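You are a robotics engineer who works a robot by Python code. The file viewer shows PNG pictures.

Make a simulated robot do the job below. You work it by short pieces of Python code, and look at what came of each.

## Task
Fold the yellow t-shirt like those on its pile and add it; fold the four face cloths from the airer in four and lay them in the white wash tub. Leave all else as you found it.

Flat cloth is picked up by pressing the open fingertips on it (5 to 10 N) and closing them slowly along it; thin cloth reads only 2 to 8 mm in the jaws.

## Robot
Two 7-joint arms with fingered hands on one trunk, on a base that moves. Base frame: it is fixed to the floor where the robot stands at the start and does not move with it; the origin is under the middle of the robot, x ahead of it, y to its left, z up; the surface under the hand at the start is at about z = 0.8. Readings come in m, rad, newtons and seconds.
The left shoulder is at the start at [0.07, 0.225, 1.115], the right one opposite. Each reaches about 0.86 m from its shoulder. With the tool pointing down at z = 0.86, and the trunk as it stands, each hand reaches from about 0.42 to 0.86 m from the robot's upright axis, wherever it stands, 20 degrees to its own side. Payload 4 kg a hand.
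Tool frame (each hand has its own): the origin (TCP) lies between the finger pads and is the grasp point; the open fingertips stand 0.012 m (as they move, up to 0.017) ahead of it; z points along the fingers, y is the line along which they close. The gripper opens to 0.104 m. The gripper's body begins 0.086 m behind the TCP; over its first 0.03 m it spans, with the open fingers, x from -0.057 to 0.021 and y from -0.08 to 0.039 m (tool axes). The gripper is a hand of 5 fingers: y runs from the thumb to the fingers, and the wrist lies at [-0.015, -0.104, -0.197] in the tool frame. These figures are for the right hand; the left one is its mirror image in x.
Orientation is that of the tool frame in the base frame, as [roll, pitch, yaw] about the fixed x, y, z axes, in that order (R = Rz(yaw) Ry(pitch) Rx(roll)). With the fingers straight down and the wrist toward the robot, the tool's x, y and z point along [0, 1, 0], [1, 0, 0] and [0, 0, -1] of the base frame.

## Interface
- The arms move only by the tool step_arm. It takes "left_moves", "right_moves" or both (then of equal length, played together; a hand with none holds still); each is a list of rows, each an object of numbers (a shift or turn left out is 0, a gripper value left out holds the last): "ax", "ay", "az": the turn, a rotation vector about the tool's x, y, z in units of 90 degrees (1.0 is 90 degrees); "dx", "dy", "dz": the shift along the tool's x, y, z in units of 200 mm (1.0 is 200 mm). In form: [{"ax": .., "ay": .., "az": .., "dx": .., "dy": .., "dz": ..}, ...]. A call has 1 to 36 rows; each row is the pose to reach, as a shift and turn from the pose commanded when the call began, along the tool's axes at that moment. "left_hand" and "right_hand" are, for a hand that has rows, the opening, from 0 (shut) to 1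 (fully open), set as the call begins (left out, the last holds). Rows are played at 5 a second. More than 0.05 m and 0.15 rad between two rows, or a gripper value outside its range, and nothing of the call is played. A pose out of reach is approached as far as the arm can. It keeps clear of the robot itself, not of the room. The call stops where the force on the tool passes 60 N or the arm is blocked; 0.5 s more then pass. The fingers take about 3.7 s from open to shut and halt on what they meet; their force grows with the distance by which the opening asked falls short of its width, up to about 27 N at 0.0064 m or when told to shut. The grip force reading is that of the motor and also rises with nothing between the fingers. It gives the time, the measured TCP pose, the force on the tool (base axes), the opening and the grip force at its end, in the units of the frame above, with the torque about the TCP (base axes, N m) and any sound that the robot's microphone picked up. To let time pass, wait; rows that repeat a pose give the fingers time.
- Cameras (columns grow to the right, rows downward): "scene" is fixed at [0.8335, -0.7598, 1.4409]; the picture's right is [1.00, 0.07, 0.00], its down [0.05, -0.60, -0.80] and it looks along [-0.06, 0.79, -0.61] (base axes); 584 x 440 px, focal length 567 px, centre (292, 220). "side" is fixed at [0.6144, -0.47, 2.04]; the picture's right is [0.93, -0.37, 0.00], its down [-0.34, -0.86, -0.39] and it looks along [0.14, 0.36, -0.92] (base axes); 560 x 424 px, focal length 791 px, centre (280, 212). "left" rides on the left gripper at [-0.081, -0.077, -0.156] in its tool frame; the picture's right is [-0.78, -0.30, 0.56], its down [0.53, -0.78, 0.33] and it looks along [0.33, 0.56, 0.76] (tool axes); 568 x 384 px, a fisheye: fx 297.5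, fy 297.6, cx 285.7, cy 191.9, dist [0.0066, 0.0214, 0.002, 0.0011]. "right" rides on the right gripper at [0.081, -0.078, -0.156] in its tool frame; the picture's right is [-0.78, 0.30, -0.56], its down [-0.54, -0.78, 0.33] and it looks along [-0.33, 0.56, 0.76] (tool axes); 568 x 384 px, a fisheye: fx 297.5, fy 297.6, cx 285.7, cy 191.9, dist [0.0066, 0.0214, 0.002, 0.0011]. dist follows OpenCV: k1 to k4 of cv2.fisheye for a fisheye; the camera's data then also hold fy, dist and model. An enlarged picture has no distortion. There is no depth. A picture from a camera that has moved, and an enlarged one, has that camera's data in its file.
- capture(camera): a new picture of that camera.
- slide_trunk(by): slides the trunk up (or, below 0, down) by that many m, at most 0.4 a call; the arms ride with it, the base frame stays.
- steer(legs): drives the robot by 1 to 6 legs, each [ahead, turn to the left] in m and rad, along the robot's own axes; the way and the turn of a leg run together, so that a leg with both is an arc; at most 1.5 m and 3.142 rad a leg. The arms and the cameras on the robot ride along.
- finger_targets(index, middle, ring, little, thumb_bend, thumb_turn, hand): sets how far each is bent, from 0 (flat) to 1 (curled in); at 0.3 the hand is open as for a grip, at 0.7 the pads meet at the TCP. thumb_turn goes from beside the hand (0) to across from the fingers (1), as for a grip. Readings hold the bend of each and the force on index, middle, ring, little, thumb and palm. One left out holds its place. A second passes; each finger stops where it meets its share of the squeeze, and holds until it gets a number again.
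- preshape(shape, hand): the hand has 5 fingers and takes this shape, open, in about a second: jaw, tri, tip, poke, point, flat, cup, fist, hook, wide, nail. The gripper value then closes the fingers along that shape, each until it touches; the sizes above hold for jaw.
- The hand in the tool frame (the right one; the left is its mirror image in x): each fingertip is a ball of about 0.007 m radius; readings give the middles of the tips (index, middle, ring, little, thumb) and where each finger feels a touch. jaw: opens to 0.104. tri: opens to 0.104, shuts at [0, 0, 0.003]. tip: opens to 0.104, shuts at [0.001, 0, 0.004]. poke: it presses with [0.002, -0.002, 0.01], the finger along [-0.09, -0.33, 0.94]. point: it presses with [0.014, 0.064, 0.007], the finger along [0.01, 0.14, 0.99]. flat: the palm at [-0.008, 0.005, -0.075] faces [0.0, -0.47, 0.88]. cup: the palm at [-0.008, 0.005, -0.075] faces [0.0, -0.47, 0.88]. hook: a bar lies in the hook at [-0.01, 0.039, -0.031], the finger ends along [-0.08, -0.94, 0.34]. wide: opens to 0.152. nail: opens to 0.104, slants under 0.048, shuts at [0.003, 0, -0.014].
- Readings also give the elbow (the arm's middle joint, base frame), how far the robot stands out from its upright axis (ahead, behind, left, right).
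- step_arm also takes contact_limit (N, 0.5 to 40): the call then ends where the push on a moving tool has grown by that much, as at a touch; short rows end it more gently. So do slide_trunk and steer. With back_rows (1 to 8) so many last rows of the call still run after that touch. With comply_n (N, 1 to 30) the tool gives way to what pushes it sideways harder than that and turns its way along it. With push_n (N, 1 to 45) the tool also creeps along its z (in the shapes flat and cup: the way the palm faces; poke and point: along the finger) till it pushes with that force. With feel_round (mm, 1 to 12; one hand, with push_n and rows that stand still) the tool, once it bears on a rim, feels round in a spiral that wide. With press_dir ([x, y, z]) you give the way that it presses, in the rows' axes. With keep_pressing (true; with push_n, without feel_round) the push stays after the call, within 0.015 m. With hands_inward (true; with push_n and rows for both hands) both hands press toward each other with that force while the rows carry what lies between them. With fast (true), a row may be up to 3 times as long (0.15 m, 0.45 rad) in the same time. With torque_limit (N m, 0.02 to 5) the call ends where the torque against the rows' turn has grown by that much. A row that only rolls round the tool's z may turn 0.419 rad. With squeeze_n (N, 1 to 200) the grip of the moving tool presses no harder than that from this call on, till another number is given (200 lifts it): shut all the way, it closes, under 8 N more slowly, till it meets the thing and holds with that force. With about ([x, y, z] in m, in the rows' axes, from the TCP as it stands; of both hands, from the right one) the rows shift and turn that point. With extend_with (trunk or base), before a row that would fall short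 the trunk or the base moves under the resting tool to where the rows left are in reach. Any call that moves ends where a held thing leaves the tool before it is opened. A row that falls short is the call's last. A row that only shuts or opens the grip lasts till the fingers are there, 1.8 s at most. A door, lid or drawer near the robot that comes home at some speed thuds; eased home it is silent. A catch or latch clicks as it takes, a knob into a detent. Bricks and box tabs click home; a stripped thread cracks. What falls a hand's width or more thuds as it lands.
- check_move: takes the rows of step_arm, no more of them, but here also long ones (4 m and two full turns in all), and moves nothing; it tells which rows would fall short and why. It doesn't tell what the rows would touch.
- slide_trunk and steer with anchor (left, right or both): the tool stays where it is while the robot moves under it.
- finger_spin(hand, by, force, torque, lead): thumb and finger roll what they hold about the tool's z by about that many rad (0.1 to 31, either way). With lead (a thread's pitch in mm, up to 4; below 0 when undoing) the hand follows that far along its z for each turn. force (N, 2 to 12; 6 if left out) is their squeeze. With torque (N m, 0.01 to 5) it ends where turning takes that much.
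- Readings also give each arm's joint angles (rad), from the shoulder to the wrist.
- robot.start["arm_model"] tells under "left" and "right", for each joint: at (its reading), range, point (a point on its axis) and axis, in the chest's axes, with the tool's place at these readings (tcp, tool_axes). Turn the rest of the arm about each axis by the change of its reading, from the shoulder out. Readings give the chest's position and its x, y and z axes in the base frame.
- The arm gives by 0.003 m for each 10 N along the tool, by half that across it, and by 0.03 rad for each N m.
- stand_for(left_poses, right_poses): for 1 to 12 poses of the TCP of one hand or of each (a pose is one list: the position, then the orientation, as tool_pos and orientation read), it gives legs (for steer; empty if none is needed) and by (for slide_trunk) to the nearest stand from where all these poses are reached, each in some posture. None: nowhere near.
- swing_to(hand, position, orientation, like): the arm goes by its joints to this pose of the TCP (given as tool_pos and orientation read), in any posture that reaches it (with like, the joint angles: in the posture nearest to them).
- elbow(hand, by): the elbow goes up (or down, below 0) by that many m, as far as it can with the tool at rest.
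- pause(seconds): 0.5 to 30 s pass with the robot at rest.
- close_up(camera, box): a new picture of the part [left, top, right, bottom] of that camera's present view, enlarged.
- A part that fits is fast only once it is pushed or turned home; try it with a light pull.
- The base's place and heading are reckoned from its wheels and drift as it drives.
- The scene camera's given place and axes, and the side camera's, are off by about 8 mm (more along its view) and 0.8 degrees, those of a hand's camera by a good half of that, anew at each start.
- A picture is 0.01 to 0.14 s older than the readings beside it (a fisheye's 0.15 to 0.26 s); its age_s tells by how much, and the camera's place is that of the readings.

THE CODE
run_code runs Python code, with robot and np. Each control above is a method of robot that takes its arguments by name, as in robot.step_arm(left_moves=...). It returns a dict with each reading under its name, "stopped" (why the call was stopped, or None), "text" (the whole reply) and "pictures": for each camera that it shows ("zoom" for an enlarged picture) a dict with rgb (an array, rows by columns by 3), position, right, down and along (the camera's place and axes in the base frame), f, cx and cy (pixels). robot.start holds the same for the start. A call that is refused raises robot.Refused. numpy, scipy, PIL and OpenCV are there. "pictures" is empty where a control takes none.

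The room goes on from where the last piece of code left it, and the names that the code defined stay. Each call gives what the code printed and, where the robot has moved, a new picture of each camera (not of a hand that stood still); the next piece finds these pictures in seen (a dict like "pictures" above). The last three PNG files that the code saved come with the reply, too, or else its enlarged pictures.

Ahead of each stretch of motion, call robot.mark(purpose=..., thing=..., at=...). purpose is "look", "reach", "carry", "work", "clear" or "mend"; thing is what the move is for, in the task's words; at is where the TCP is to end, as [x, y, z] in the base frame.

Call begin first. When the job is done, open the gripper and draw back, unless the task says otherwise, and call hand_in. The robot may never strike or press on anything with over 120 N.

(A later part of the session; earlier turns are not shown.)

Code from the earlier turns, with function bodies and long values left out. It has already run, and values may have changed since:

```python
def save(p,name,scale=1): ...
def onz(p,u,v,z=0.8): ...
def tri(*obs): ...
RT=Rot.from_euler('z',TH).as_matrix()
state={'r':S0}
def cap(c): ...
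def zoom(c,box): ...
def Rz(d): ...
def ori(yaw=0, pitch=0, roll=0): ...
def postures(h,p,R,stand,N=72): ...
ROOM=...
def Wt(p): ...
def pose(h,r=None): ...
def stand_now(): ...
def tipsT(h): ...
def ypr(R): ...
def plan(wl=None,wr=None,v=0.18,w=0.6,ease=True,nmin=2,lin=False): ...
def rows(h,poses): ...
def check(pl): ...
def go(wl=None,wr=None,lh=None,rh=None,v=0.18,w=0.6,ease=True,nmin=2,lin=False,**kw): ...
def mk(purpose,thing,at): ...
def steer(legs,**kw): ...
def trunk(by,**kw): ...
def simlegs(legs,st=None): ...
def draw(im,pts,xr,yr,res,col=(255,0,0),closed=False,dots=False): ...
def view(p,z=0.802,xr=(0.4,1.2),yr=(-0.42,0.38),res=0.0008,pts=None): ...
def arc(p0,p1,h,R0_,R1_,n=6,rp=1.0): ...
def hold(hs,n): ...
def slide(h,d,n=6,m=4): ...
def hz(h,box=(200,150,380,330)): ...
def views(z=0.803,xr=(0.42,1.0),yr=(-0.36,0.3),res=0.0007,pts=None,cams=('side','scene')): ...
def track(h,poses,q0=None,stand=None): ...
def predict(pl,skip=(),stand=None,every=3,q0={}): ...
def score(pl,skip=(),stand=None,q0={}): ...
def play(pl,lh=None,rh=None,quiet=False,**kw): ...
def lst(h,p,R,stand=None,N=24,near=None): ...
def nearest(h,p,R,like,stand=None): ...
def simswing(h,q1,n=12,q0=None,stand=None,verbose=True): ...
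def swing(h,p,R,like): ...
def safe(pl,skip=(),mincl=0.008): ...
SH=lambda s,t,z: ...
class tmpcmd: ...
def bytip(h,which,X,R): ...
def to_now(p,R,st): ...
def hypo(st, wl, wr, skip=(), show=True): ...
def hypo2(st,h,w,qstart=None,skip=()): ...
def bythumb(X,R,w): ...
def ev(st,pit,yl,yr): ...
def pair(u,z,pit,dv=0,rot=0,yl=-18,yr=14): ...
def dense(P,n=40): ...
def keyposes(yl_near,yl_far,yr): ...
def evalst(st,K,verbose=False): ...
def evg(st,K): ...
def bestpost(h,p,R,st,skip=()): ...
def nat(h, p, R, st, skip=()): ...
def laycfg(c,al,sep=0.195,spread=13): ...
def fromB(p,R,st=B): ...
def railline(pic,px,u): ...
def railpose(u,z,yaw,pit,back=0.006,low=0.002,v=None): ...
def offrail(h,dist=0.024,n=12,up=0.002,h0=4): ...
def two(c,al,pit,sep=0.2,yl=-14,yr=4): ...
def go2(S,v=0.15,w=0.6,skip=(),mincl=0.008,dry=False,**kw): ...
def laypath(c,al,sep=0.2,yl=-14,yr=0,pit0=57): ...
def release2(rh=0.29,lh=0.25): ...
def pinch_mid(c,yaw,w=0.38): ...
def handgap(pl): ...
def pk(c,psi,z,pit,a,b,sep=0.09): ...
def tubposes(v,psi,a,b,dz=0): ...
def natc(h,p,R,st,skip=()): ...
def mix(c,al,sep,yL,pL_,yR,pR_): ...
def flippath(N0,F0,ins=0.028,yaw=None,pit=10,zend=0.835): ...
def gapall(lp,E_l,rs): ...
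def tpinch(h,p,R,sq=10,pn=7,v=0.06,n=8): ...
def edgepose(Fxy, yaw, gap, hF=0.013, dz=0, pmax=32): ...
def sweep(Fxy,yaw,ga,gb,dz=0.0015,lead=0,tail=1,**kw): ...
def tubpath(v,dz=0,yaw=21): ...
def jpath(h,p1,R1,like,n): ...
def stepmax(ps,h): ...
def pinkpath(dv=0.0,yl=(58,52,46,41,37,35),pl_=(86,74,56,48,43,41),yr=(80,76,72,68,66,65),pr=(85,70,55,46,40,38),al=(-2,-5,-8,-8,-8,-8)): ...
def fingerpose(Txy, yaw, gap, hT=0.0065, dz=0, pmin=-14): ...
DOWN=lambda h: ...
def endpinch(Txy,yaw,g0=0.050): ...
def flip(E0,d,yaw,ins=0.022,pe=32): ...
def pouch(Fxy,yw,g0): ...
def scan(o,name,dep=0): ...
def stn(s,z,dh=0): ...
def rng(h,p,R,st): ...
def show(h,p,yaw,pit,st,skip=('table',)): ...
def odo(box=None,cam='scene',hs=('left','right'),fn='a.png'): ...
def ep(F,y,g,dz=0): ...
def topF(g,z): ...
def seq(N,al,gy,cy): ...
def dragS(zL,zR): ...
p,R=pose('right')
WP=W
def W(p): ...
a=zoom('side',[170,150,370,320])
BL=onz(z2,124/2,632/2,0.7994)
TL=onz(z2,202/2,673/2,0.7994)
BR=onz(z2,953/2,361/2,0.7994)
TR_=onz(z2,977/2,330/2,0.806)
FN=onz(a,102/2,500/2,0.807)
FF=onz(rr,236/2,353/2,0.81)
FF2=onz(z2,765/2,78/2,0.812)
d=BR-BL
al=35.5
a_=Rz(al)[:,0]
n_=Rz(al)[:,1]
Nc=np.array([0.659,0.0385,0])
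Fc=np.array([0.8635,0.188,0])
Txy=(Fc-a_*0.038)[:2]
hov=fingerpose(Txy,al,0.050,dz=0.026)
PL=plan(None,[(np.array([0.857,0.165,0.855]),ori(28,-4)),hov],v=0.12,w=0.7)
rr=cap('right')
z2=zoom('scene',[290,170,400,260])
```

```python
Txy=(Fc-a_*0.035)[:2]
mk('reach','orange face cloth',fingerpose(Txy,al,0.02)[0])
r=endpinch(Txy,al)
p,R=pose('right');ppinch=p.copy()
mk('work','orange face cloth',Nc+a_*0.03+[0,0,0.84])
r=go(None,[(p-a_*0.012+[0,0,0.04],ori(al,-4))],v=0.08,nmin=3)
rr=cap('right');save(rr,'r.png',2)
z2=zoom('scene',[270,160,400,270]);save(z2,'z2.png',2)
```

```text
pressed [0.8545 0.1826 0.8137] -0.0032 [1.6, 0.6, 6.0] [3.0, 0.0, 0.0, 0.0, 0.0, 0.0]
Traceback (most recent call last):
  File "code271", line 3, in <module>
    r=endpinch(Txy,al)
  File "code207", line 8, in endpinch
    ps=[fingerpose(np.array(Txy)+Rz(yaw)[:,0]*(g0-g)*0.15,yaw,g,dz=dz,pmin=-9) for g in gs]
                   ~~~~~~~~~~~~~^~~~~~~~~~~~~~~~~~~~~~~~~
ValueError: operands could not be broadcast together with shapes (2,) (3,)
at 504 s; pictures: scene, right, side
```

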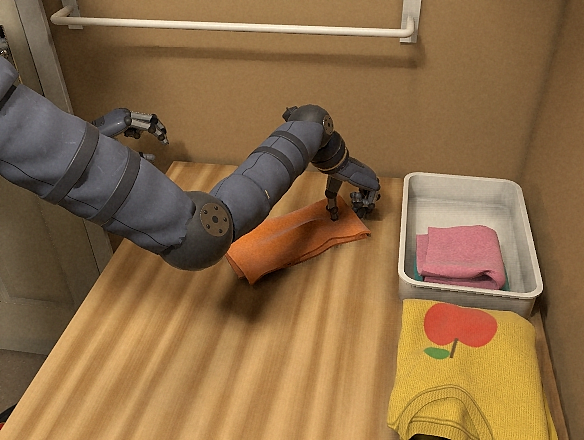

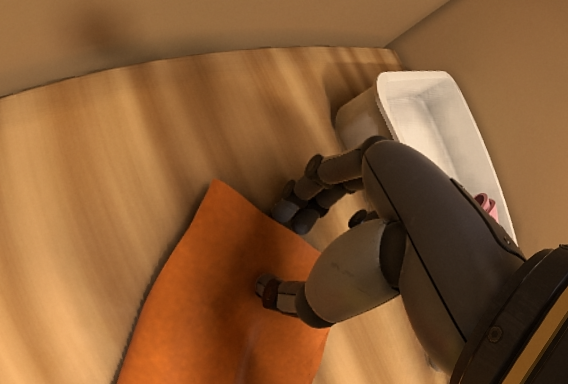

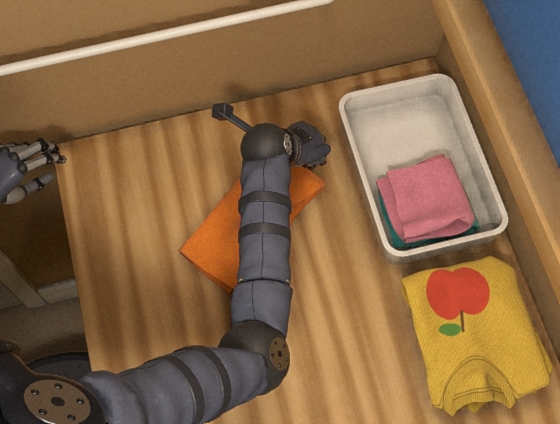

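```python
Txy=Fc-a_*0.035;g0=0.05;dz=-0.0032
gs=list(np.linspace(g0,0.020,6)[1:])+[0.020]*4
ps=[fingerpose(Txy+a_*(g0-g)*0.15,al,g,dz=dz,pmin=-9) for g in gs]
r=play({'right':ps},rh=0,push_n=7,squeeze_n=10,press_dir=DOWN('right'))
p,R=pose('right');ppinch=p.copy()
mk('work','orange face cloth',Nc+a_*0.03+[0,0,0.84])
r=go(None,[(p-a_*0.012+[0,0,0.04],ori(al,-4))],v=0.08,nmin=3)
rr=cap('right');save(rr,'r.png',2)
z2=zoom('scene',[270,160,400,270]);save(z2,'z2.png',2)
```

```text
t 506.5 stopped: None stand [ 0.276 -0.138 43.207  1.269]
  right [0.8461 0.1769 0.8137] ypr [35.6 -9.   0.1] F [-1.5  1.3  5.9] w 0.0064 gf 10.3 ff [2.0, 0.0, 0.0, 0.1, 0.1, 0.0] elbow [ 0.701 -0.172  1.036] q [ 0.7   0.32 -0.79  1.21  0.36 -1.21  0.73]
  extra {'left_mean force': [-2.01, 1.22, 1.58], 'right_mean force': [1.09, 2.11, 6.05], 'right_touch': [[0.0052, 0.0104, 0.0118], None, None, None, None], "right joints allow a turn about the tool's z of": [1.222, -1.396]}
t 507.8 stopped: None stand [ 0.277 -0.138 43.204  1.269]
  right [0.8373 0.1683 0.8539] ypr [35.6 -4.1  0.1] F [-2.   2.  -2.9] w 0.0046 gf 10.3 ff [0.0, 0.0, 0.0, 0.0, 0.1, 0.0] elbow [ 0.705 -0.198  1.032] q [ 0.66  0.39 -0.77  1.44  0.3  -1.29  0.8 ]
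  extra {"right joints allow a turn about the tool's z of": [1.571, -1.92]}
at 508 s; pictures: scene, right, side, r.png, z2.png
```

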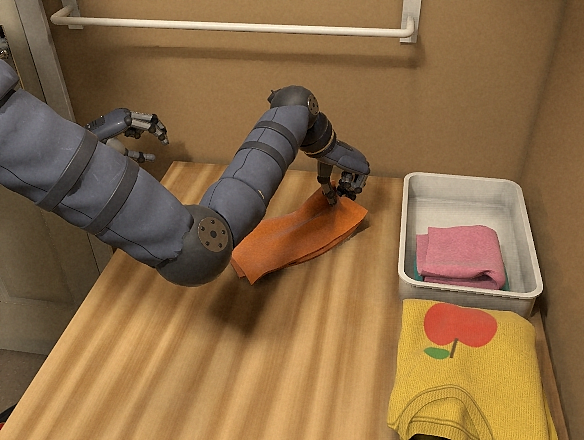

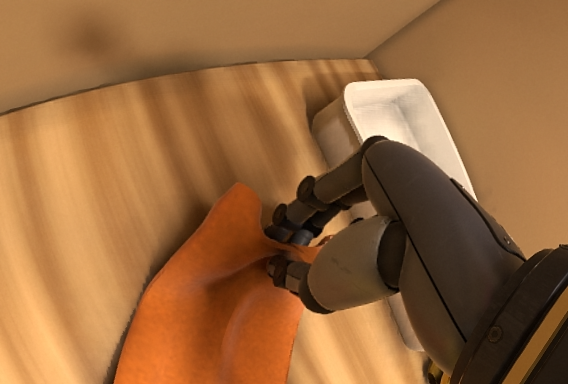

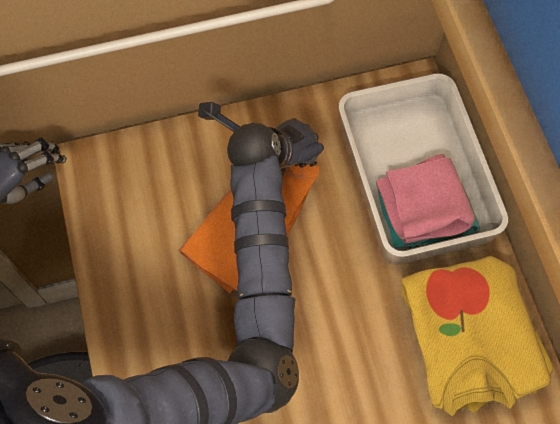

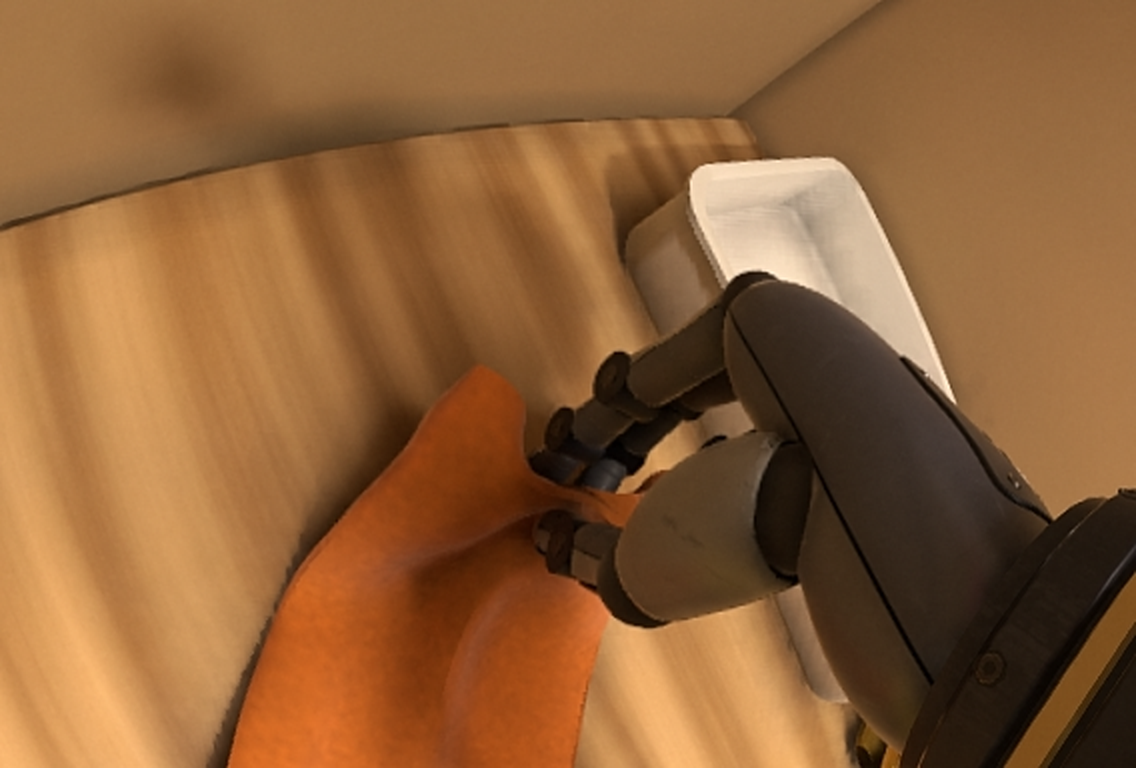

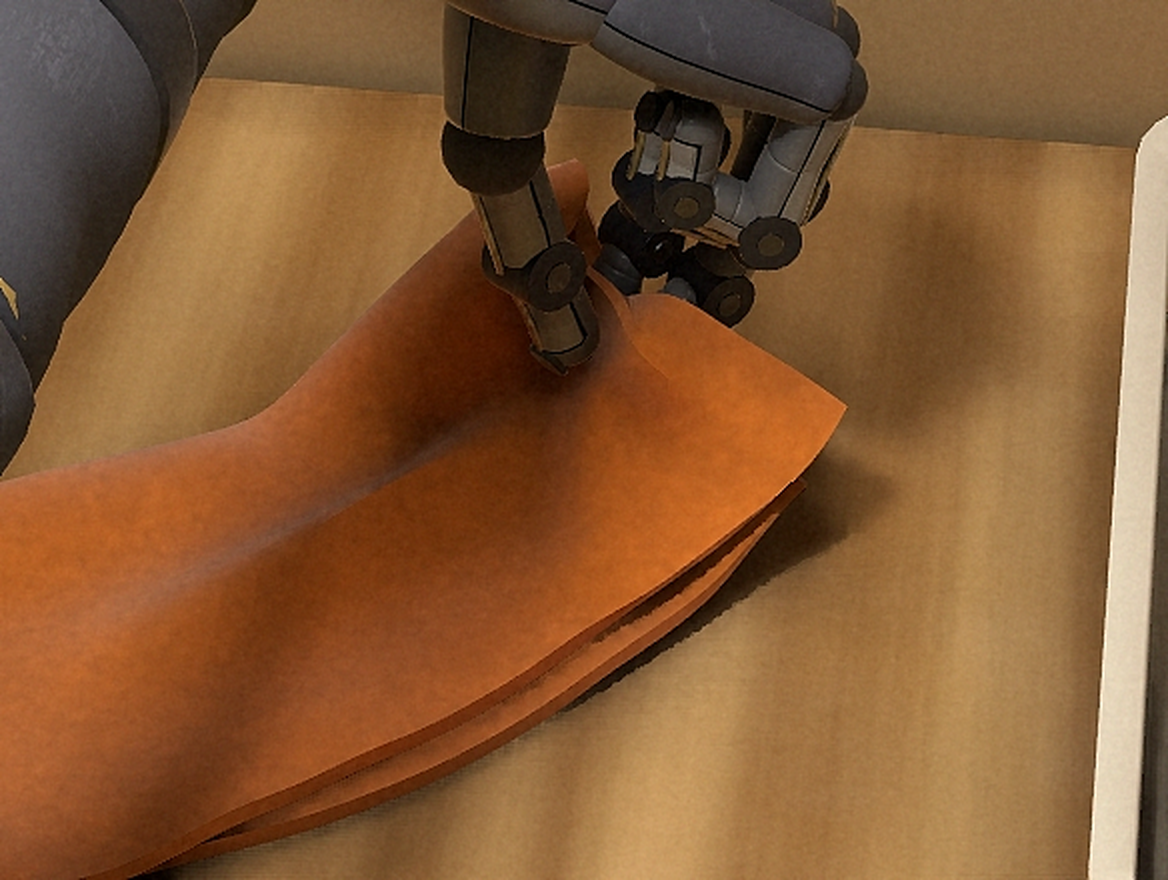

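```python
def arcp(s,z,pit,lat=0.0,yaw=None): return (Nc+a_*s+n_*lat+[0,0,z],ori(al if yaw is None else yaw,pit))
PL=plan(None,[arcp(0.175,0.890,3),arcp(0.118,0.898,15),arcp(0.066,0.878,26)],v=0.10)
predict(PL,skip=('table',))
r=play(safe(PL,skip=('table',)))
rr=cap('right');save(rr,'r.png',2)
z2=zoom('scene',[200,170,380,300]);save(z2,'z2.png',2)
zl=zoom('left',[440,0,568,180]);save(zl,'zl.png',2)
```

```text
right 2 [0.813 0.149 0.883] elbow [ 0.7  -0.23  1.03] q [ 0.58  0.46 -0.77  1.68  0.22 -1.37  0.89] err 0.0 0.0 (0.098, 'rail16')
right 5 [0.761 0.111 0.898] elbow [ 0.68 -0.29  1.01] q [ 0.38  0.56 -0.83  2.01 -0.1  -1.37  1.07] err 0.0 0.0 (0.087, 'counter5')
right 8 [0.716 0.079 0.881] elbow [ 0.64 -0.34  0.99] q [ 0.17  0.6  -0.94  2.12 -0.53 -1.3   1.27] err 0.0 0.0 (0.046, 'counter5')
right 9 [0.713 0.077 0.878] elbow [ 0.64 -0.34  0.99] q [ 0.15  0.6  -0.95  2.11 -0.57 -1.29  1.29] err 0.0 0.0 (0.043, 'counter5')
{'right': ((0.043, 'counter5'), 'err 0.000', 'dq 0.17', 'lim 0.40', array([ 0.64, -0.34,  0.99]), array([ 0.15,  0.6 , -0.95,  2.11, -0.57, -1.29,  1.29]))}
t 510.5 stopped: None stand [ 0.277 -0.138 43.204  1.269]
  right [0.7126 0.0768 0.8785] ypr [35.7 25.7  0.3] F [-0.6  0.3 -2.3] w 0.0046 gf 10.2 ff [0.1, 0.0, 0.1, 0.1, 0.0, 0.0] elbow [ 0.639 -0.344  0.993] q [ 0.15  0.6  -0.94  2.12 -0.56 -1.29  1.28]
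  extra {"right joints allow a turn about the tool's z of": [1.571, -5.411]}
at 511 s; pictures: scene, right, side, r.png, z2.png, zl.png
```

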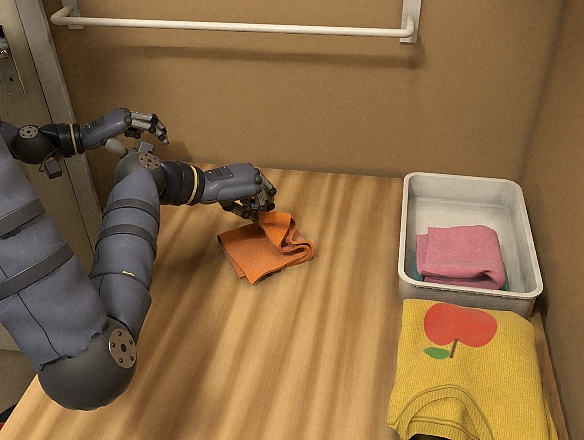

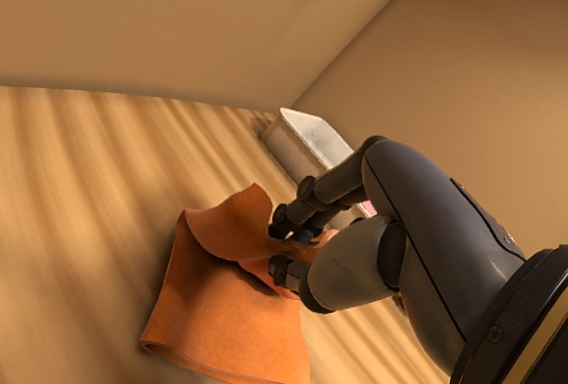

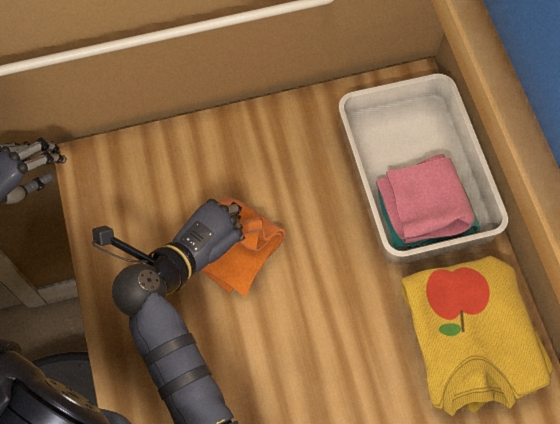

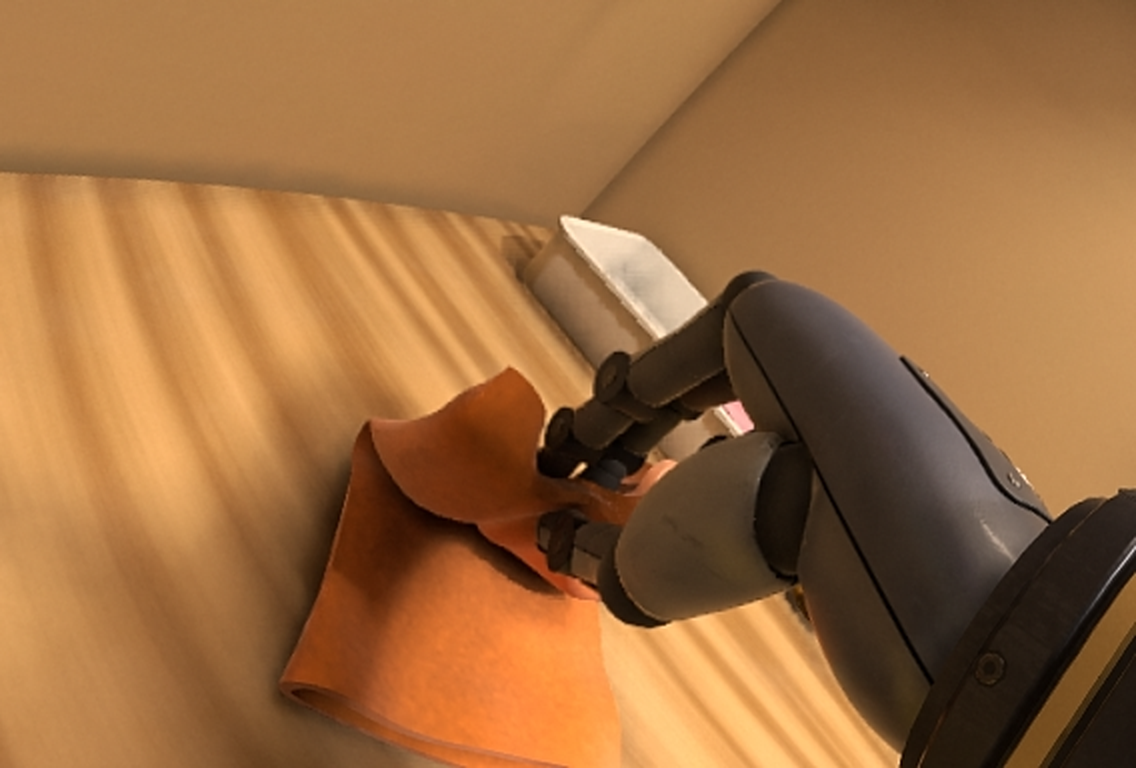

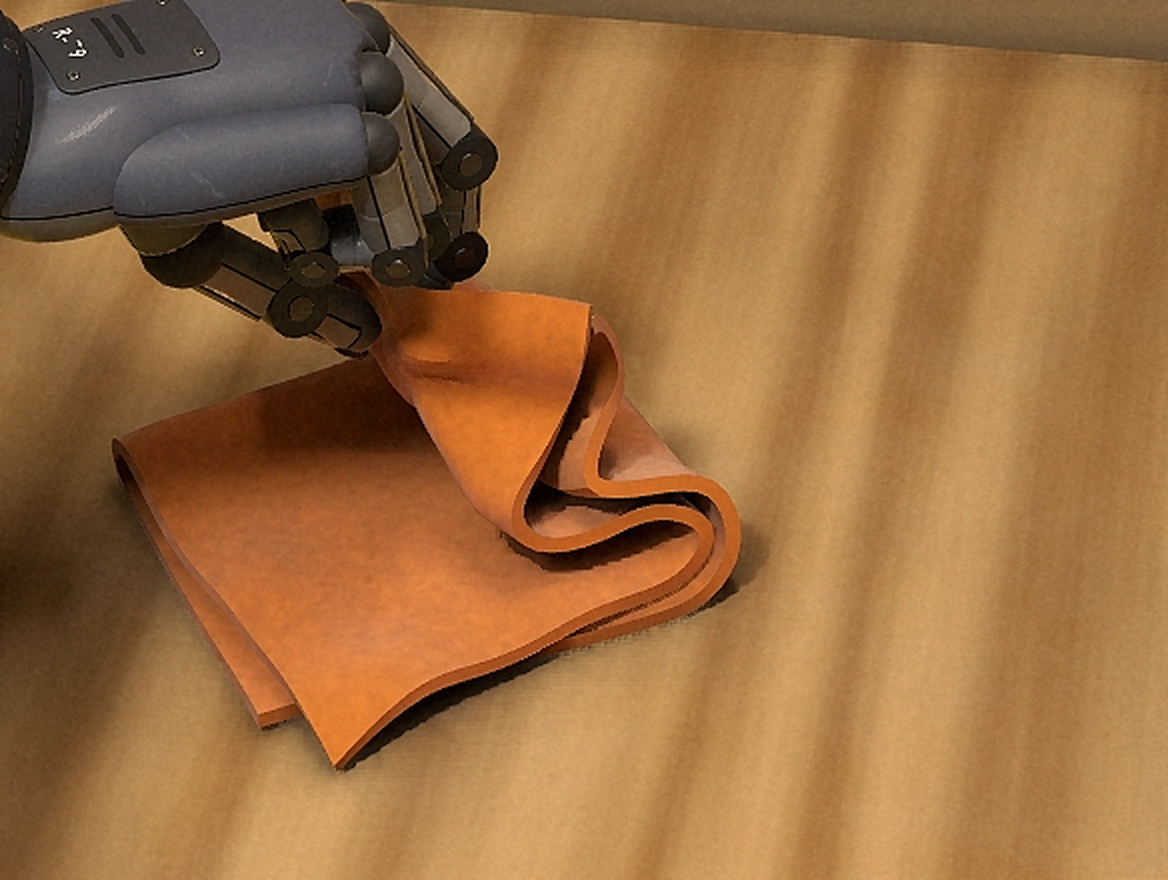

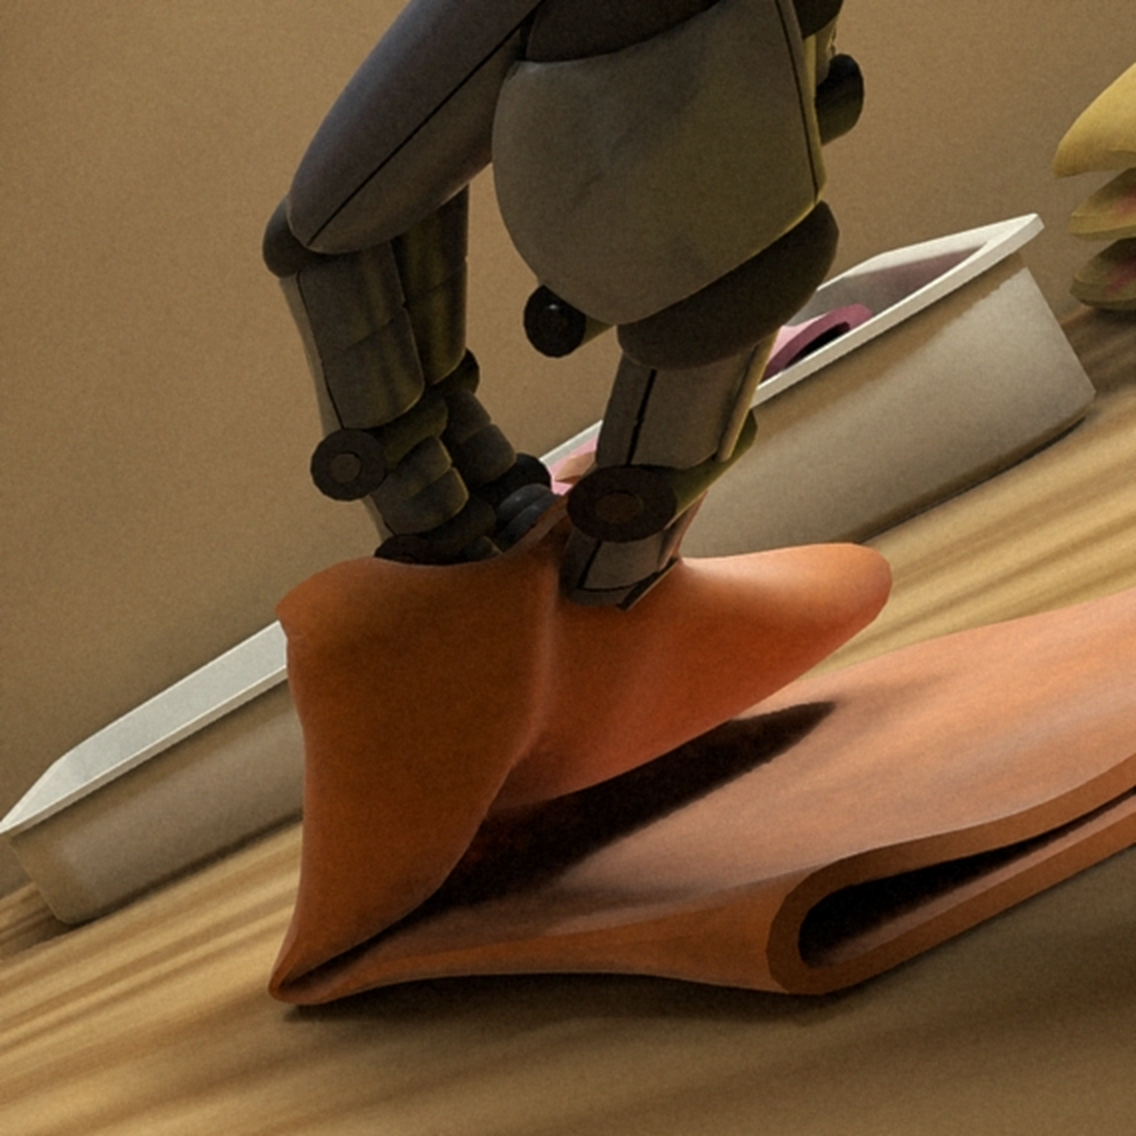

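```python
def sl(p): d=np.array(p)-Nc;return round(d@a_,4),round(d@n_,4),round(p[2],3)
print('BL',sl(onz(z2,260/2,728/2,0.7994)),'TL',sl(onz(z2,338/2,770/2,0.7994)),'spineR',sl(onz(z2,740/2,540/2,0.814)),'FN',sl(onz(z2,113/2,445/2,0.812)),sl(onz(rr,281/2,687/2,0.806)),'spineL',sl(onz(rr,365/2,422/2,0.808)))
for pit in (40,50,58):
    PL=plan(None,[arcp(0.04,0.878,(26+pit)/2+4),arcp(0.022,0.866,pit)],v=0.08)
    print(pit,score(PL),handgap(PL) if False else '')
    p,R=PL['right'][-1];print('   cam',(p+R@np.array([0.081,-0.078,-0.156])).round(3),'wrist',(p+R@np.array([-0.015,-0.104,-0.197])).round(3),robot.check_move(right_moves=rows('right',PL['right']))['text'].split('\n')[0])
pl_,Rl_=pose('left');print('left cam',(pl_+Rl_@np.array([-0.081,-0.077,-0.156])).round(3))
```

```text
BL (np.float64(0.0009), np.float64(-0.0553), np.float64(0.799)) TL (np.float64(0.0128), np.float64(-0.0785), np.float64(0.799)) spineR (np.float64(0.1363), np.float64(-0.0602), np.float64(0.814)) FN (np.float64(0.0021), np.float64(0.0554), np.float64(0.812)) (np.float64(0.003), np.float64(0.0507), np.float64(0.806)) spineL (np.float64(0.1237), np.float64(0.06), np.float64(0.808))
40 {'right': ((0.026, 'counter5'), 'err 0.000', 'dq 0.24', 'lim 0.39', array([ 0.6 , -0.38,  0.99]), array([-0.02,  0.6 , -1.05,  2.06, -1.08, -1.24,  1.56]))} 
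   cam [0.5   0.024 0.935] wrist [ 0.518 -0.081  0.95 ] every row is in reach
50 {'right': ((0.022, 'counter5'), 'err 0.000', 'dq 0.22', 'lim 0.40', array([ 0.59, -0.38,  0.98]), array([-0.04,  0.58, -1.08,  1.94, -1.35, -1.25,  1.73]))} 
   cam [0.492 0.019 0.907] wrist [ 0.508 -0.087  0.913] every row is in reach
58 {'right': ((0.019, 'counter5'), 'err 0.000', 'dq 0.24', 'lim 0.40', array([ 0.59, -0.37,  0.98]), array([-0.04,  0.56, -1.11,  1.83, -1.53, -1.29,  1.87]))} 
   cam [0.489 0.016 0.883] wrist [ 0.505 -0.09   0.882] every row is in reach
left cam [0.363 0.09  0.926]
at 511 s; pictures: scene, side
```

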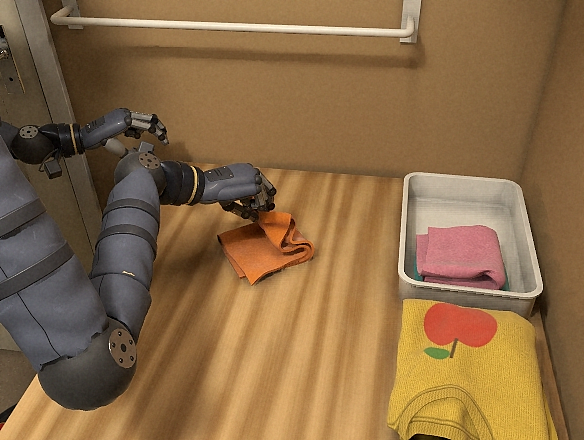

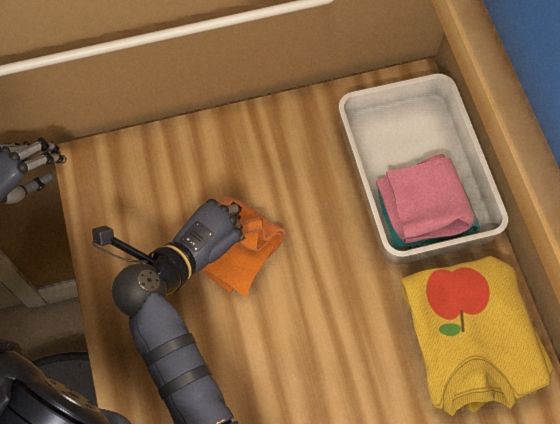

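```python
for k,v in (ROOM.items() if isinstance(ROOM,dict) else enumerate(ROOM)): print(k,v)
q,E,m=postures('right',*pose('right'),stand_now(),72)
for qq,EE,mm in zip(q,E,m):
    if mm>0.05 and abs(qq[2])<1.7 and qq[3]>0.5 and qq[1]<1 and qq[5]<0: print(qq.round(2),EE.round(3),round(mm,2))
```

```text
wall ([-2, 0.345, 0], [2, 1, 3])
rail ([0.285, 0.27, 1.11], [0.945, 0.4, 1.132])
rail2 ([0.28, 0.262, 1.29], [0.95, 0.4, 1.44])
table ([0.455, -0.38, 0.765], [1.2, 0.35, 0.8])
counter ([0.565, -2, 0], [1.2, -0.392, 0.908])
bowl ([0.88, -0.8, 0], [1.2, -0.47, 1.02])
back ([1.165, -2, 0], [2, 1, 3])
tub ([0.948, -0.037, 0.8], [1.16, 0.272, 0.863])
scoop ([0.61, -0.6, 0], [0.85, -0.48, 0.955])
handle ([0.0, 0.265, 1.01], [0.2, 0.4, 1.08])
pile ([0.94, -0.31, 0.8], [1.135, -0.065, 0.875])
[ 0.74  0.74 -1.63  2.12 -0.38 -1.52  1.75] [ 0.751 -0.288  1.079] 0.39
[ 0.64  0.74 -1.51  2.12 -0.41 -1.49  1.67] [ 0.737 -0.301  1.065] 0.39
[ 0.54  0.74 -1.4   2.12 -0.44 -1.46  1.6 ] [ 0.723 -0.312  1.05 ] 0.39
[ 0.45  0.72 -1.29  2.12 -0.47 -1.42  1.53] [ 0.706 -0.321  1.036] 0.39
[ 0.35  0.69 -1.18  2.12 -0.5  -1.39  1.46] [ 0.689 -0.33   1.023] 0.39
[ 0.27  0.66 -1.08  2.12 -0.53 -1.35  1.39] [ 0.67  -0.337  1.01 ] 0.39
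[ 0.19  0.63 -0.99  2.12 -0.55 -1.31  1.32] [ 0.651 -0.342  0.999] 0.39
[ 0.12  0.58 -0.9   2.12 -0.57 -1.27  1.25] [ 0.63  -0.346  0.988] 0.39
[ 0.05  0.53 -0.82  2.12 -0.58 -1.22  1.18] [ 0.609 -0.348  0.979] 0.39
[-0.01  0.48 -0.74  2.12 -0.6  -1.18  1.11] [ 0.587 -0.349  0.97 ] 0.39
[-0.06  0.42 -0.67  2.12 -0.61 -1.13  1.04] [ 0.565 -0.347  0.963] 0.39
[-0.11  0.37 -0.61  2.12 -0.61 -1.09  0.97] [ 0.542 -0.345  0.957] 0.39
[-0.15  0.3  -0.55  2.12 -0.62 -1.04  0.9 ] [ 0.52  -0.341  0.952] 0.39
[-0.19  0.24 -0.49  2.12 -0.62 -1.    0.83] [ 0.497 -0.335  0.949] 0.39
[-0.23  0.17 -0.44  2.12 -0.61 -0.95  0.75] [ 0.475 -0.327  0.947] 0.39
[-0.25  0.11 -0.39  2.12 -0.61 -0.91  0.67] [ 0.453 -0.319  0.946] 0.39
[-0.28  0.04 -0.34  2.12 -0.59 -0.87  0.59] [ 0.432 -0.309  0.947] 0.39
[-0.3  -0.03 -0.29  2.12 -0.57 -0.82  0.5 ] [ 0.412 -0.297  0.949] 0.37
[-0.32 -0.1  -0.25  2.12 -0.55 -0.78  0.41] [ 0.392 -0.284  0.952] 0.3
[-0.34 -0.18 -0.2   2.12 -0.51 -0.74  0.31] [ 0.374 -0.271  0.957] 0.22
[-0.35 -0.25 -0.16  2.12 -0.48 -0.7   0.2 ] [ 0.357 -0.256  0.963] 0.15
[-0.37 -0.32 -0.12  2.12 -0.43 -0.67  0.09] [ 0.341 -0.24   0.97 ] 0.08
at 511 s; pictures: none, as the robot has not moved
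```

```python
PL=plan(None,[arcp(0.040,0.876,38),arcp(0.022,0.858,48)],v=0.07,w=0.45)
r=play(safe(PL))
rr=cap('right');save(rr,'r.png',2)
z2=zoom('scene',[190,180,350,300]);save(z2,'z2.png',2)
a=zoom('side',[150,170,320,320]);save(a,'a.png',2)
```

```text
{'right': ((0.022, 'counter5'), 'err 0.000', 'dq 0.20', 'lim 0.40', array([ 0.59, -0.38,  0.98]), array([-0.04,  0.58, -1.08,  1.94, -1.31, -1.24,  1.72]))}
t 512.1 stopped: None stand [ 0.277 -0.138 43.204  1.269]
  right [0.6768 0.0514 0.8581] ypr [35.6 47.8  0. ] F [ 0.3 -1.7 -1.5] w 0.0046 gf 9.8 ff [0.0, 0.0, 0.0, 0.1, 0.1, 0.0] elbow [ 0.599 -0.376  0.985] q [-0.02  0.59 -1.1   1.94 -1.3  -1.25  1.72]
  extra {"right joints allow a turn about the tool's z of": [1.92, -5.061]}
at 512 s; pictures: scene, right, side, r.png, z2.png, a.png
```

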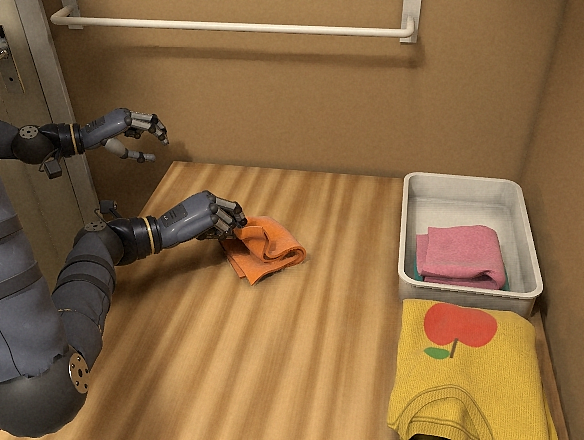

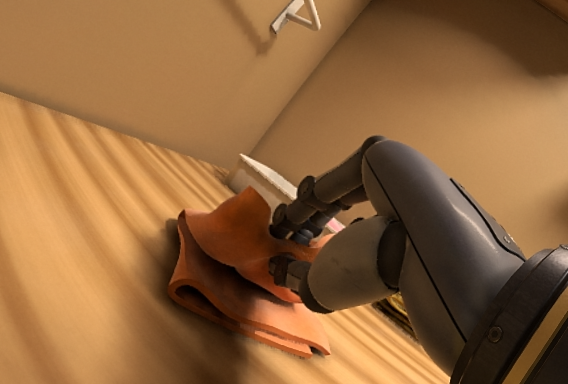

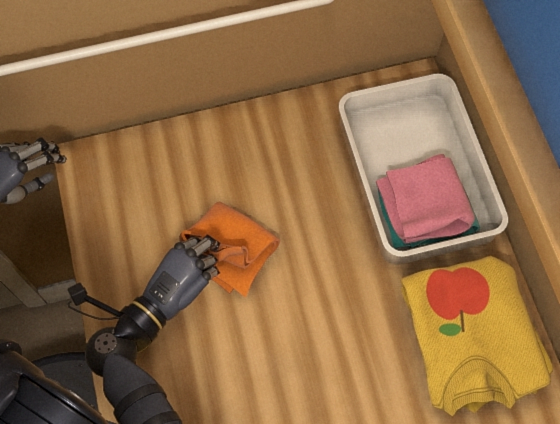

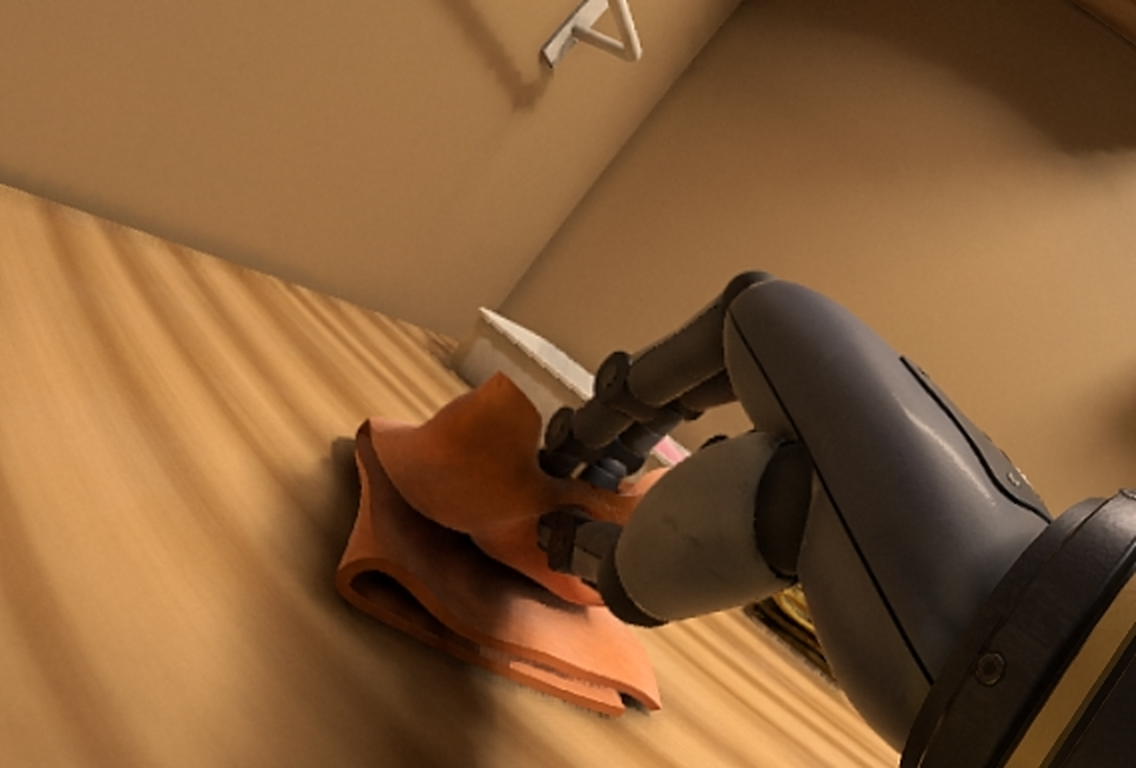

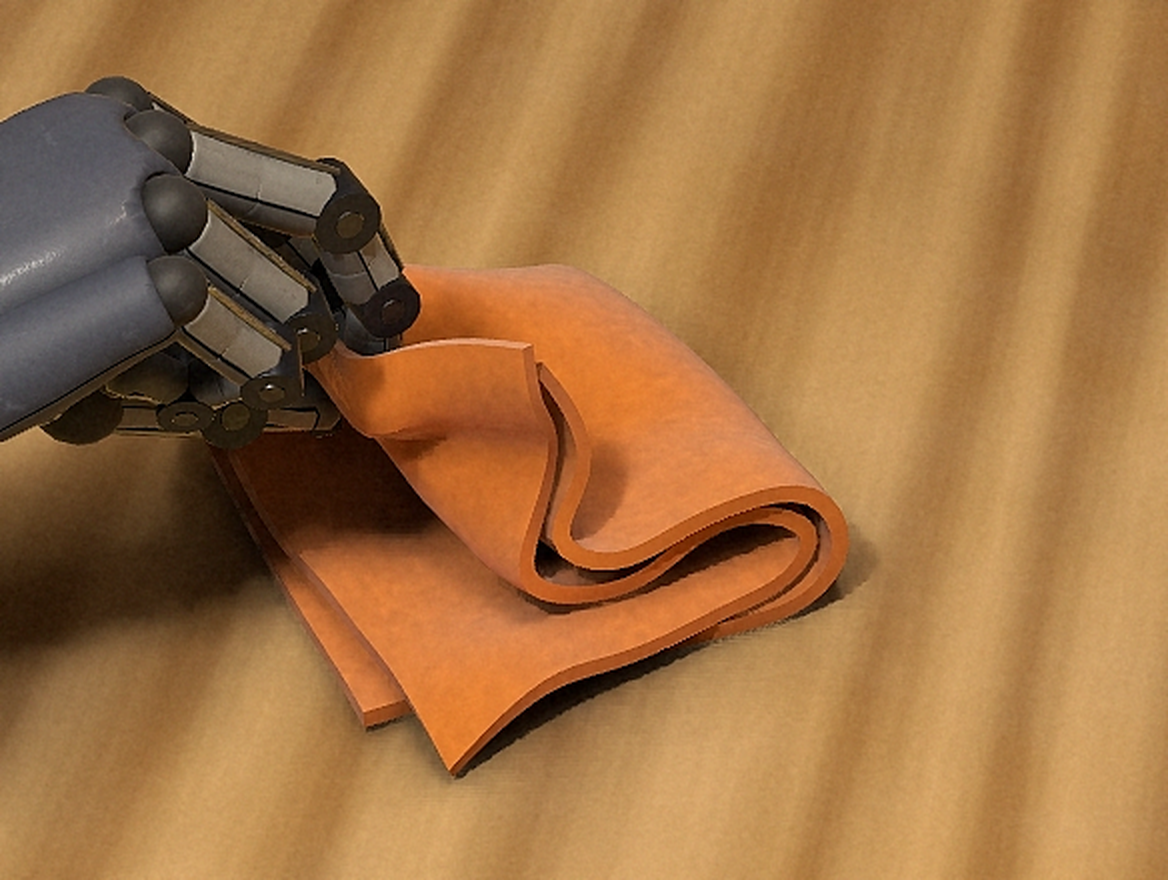

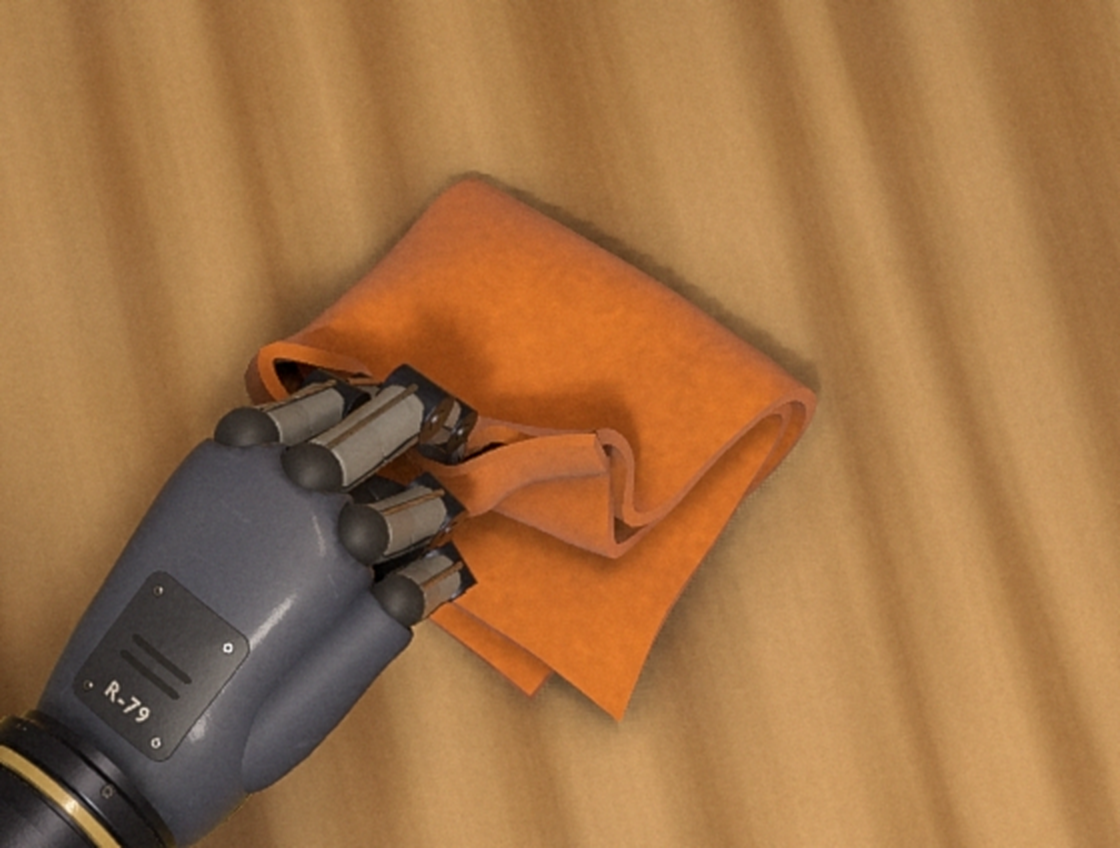

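```python
PL=plan(None,[arcp(0.021,0.846,50,lat=-0.002,yaw=19)],v=0.05,w=0.35)
r=play(safe(PL,mincl=0.004))
z2=zoom('scene',[190,180,350,300]);save(z2,'z2.png',2)
a=zoom('side',[150,170,320,320]);save(a,'a.png',2)
```

```text
{'right': ((0.016, 'counter5'), 'err 0.000', 'dq 0.07', 'lim 0.52', array([ 0.55, -0.33,  0.96]), array([-0.04,  0.37, -1.06,  1.78, -1.39, -1.49,  1.71]))}
t 513.4 stopped: None stand [ 0.277 -0.138 43.204  1.269]
  right [0.6773 0.0487 0.8463] ypr [19.1 49.8  0.1] F [-0.5  0.6 -1.1] w 0.0045 gf 10.0 ff [0.0, 0.0, 0.1, 0.0, 0.0, 0.0] elbow [ 0.548 -0.333  0.955] q [-0.05  0.37 -1.05  1.78 -1.39 -1.48  1.7 ]
  extra {"right joints allow a turn about the tool's z of": [1.396, -5.236]}
at 513 s; pictures: scene, right, side, z2.png, a.png
```

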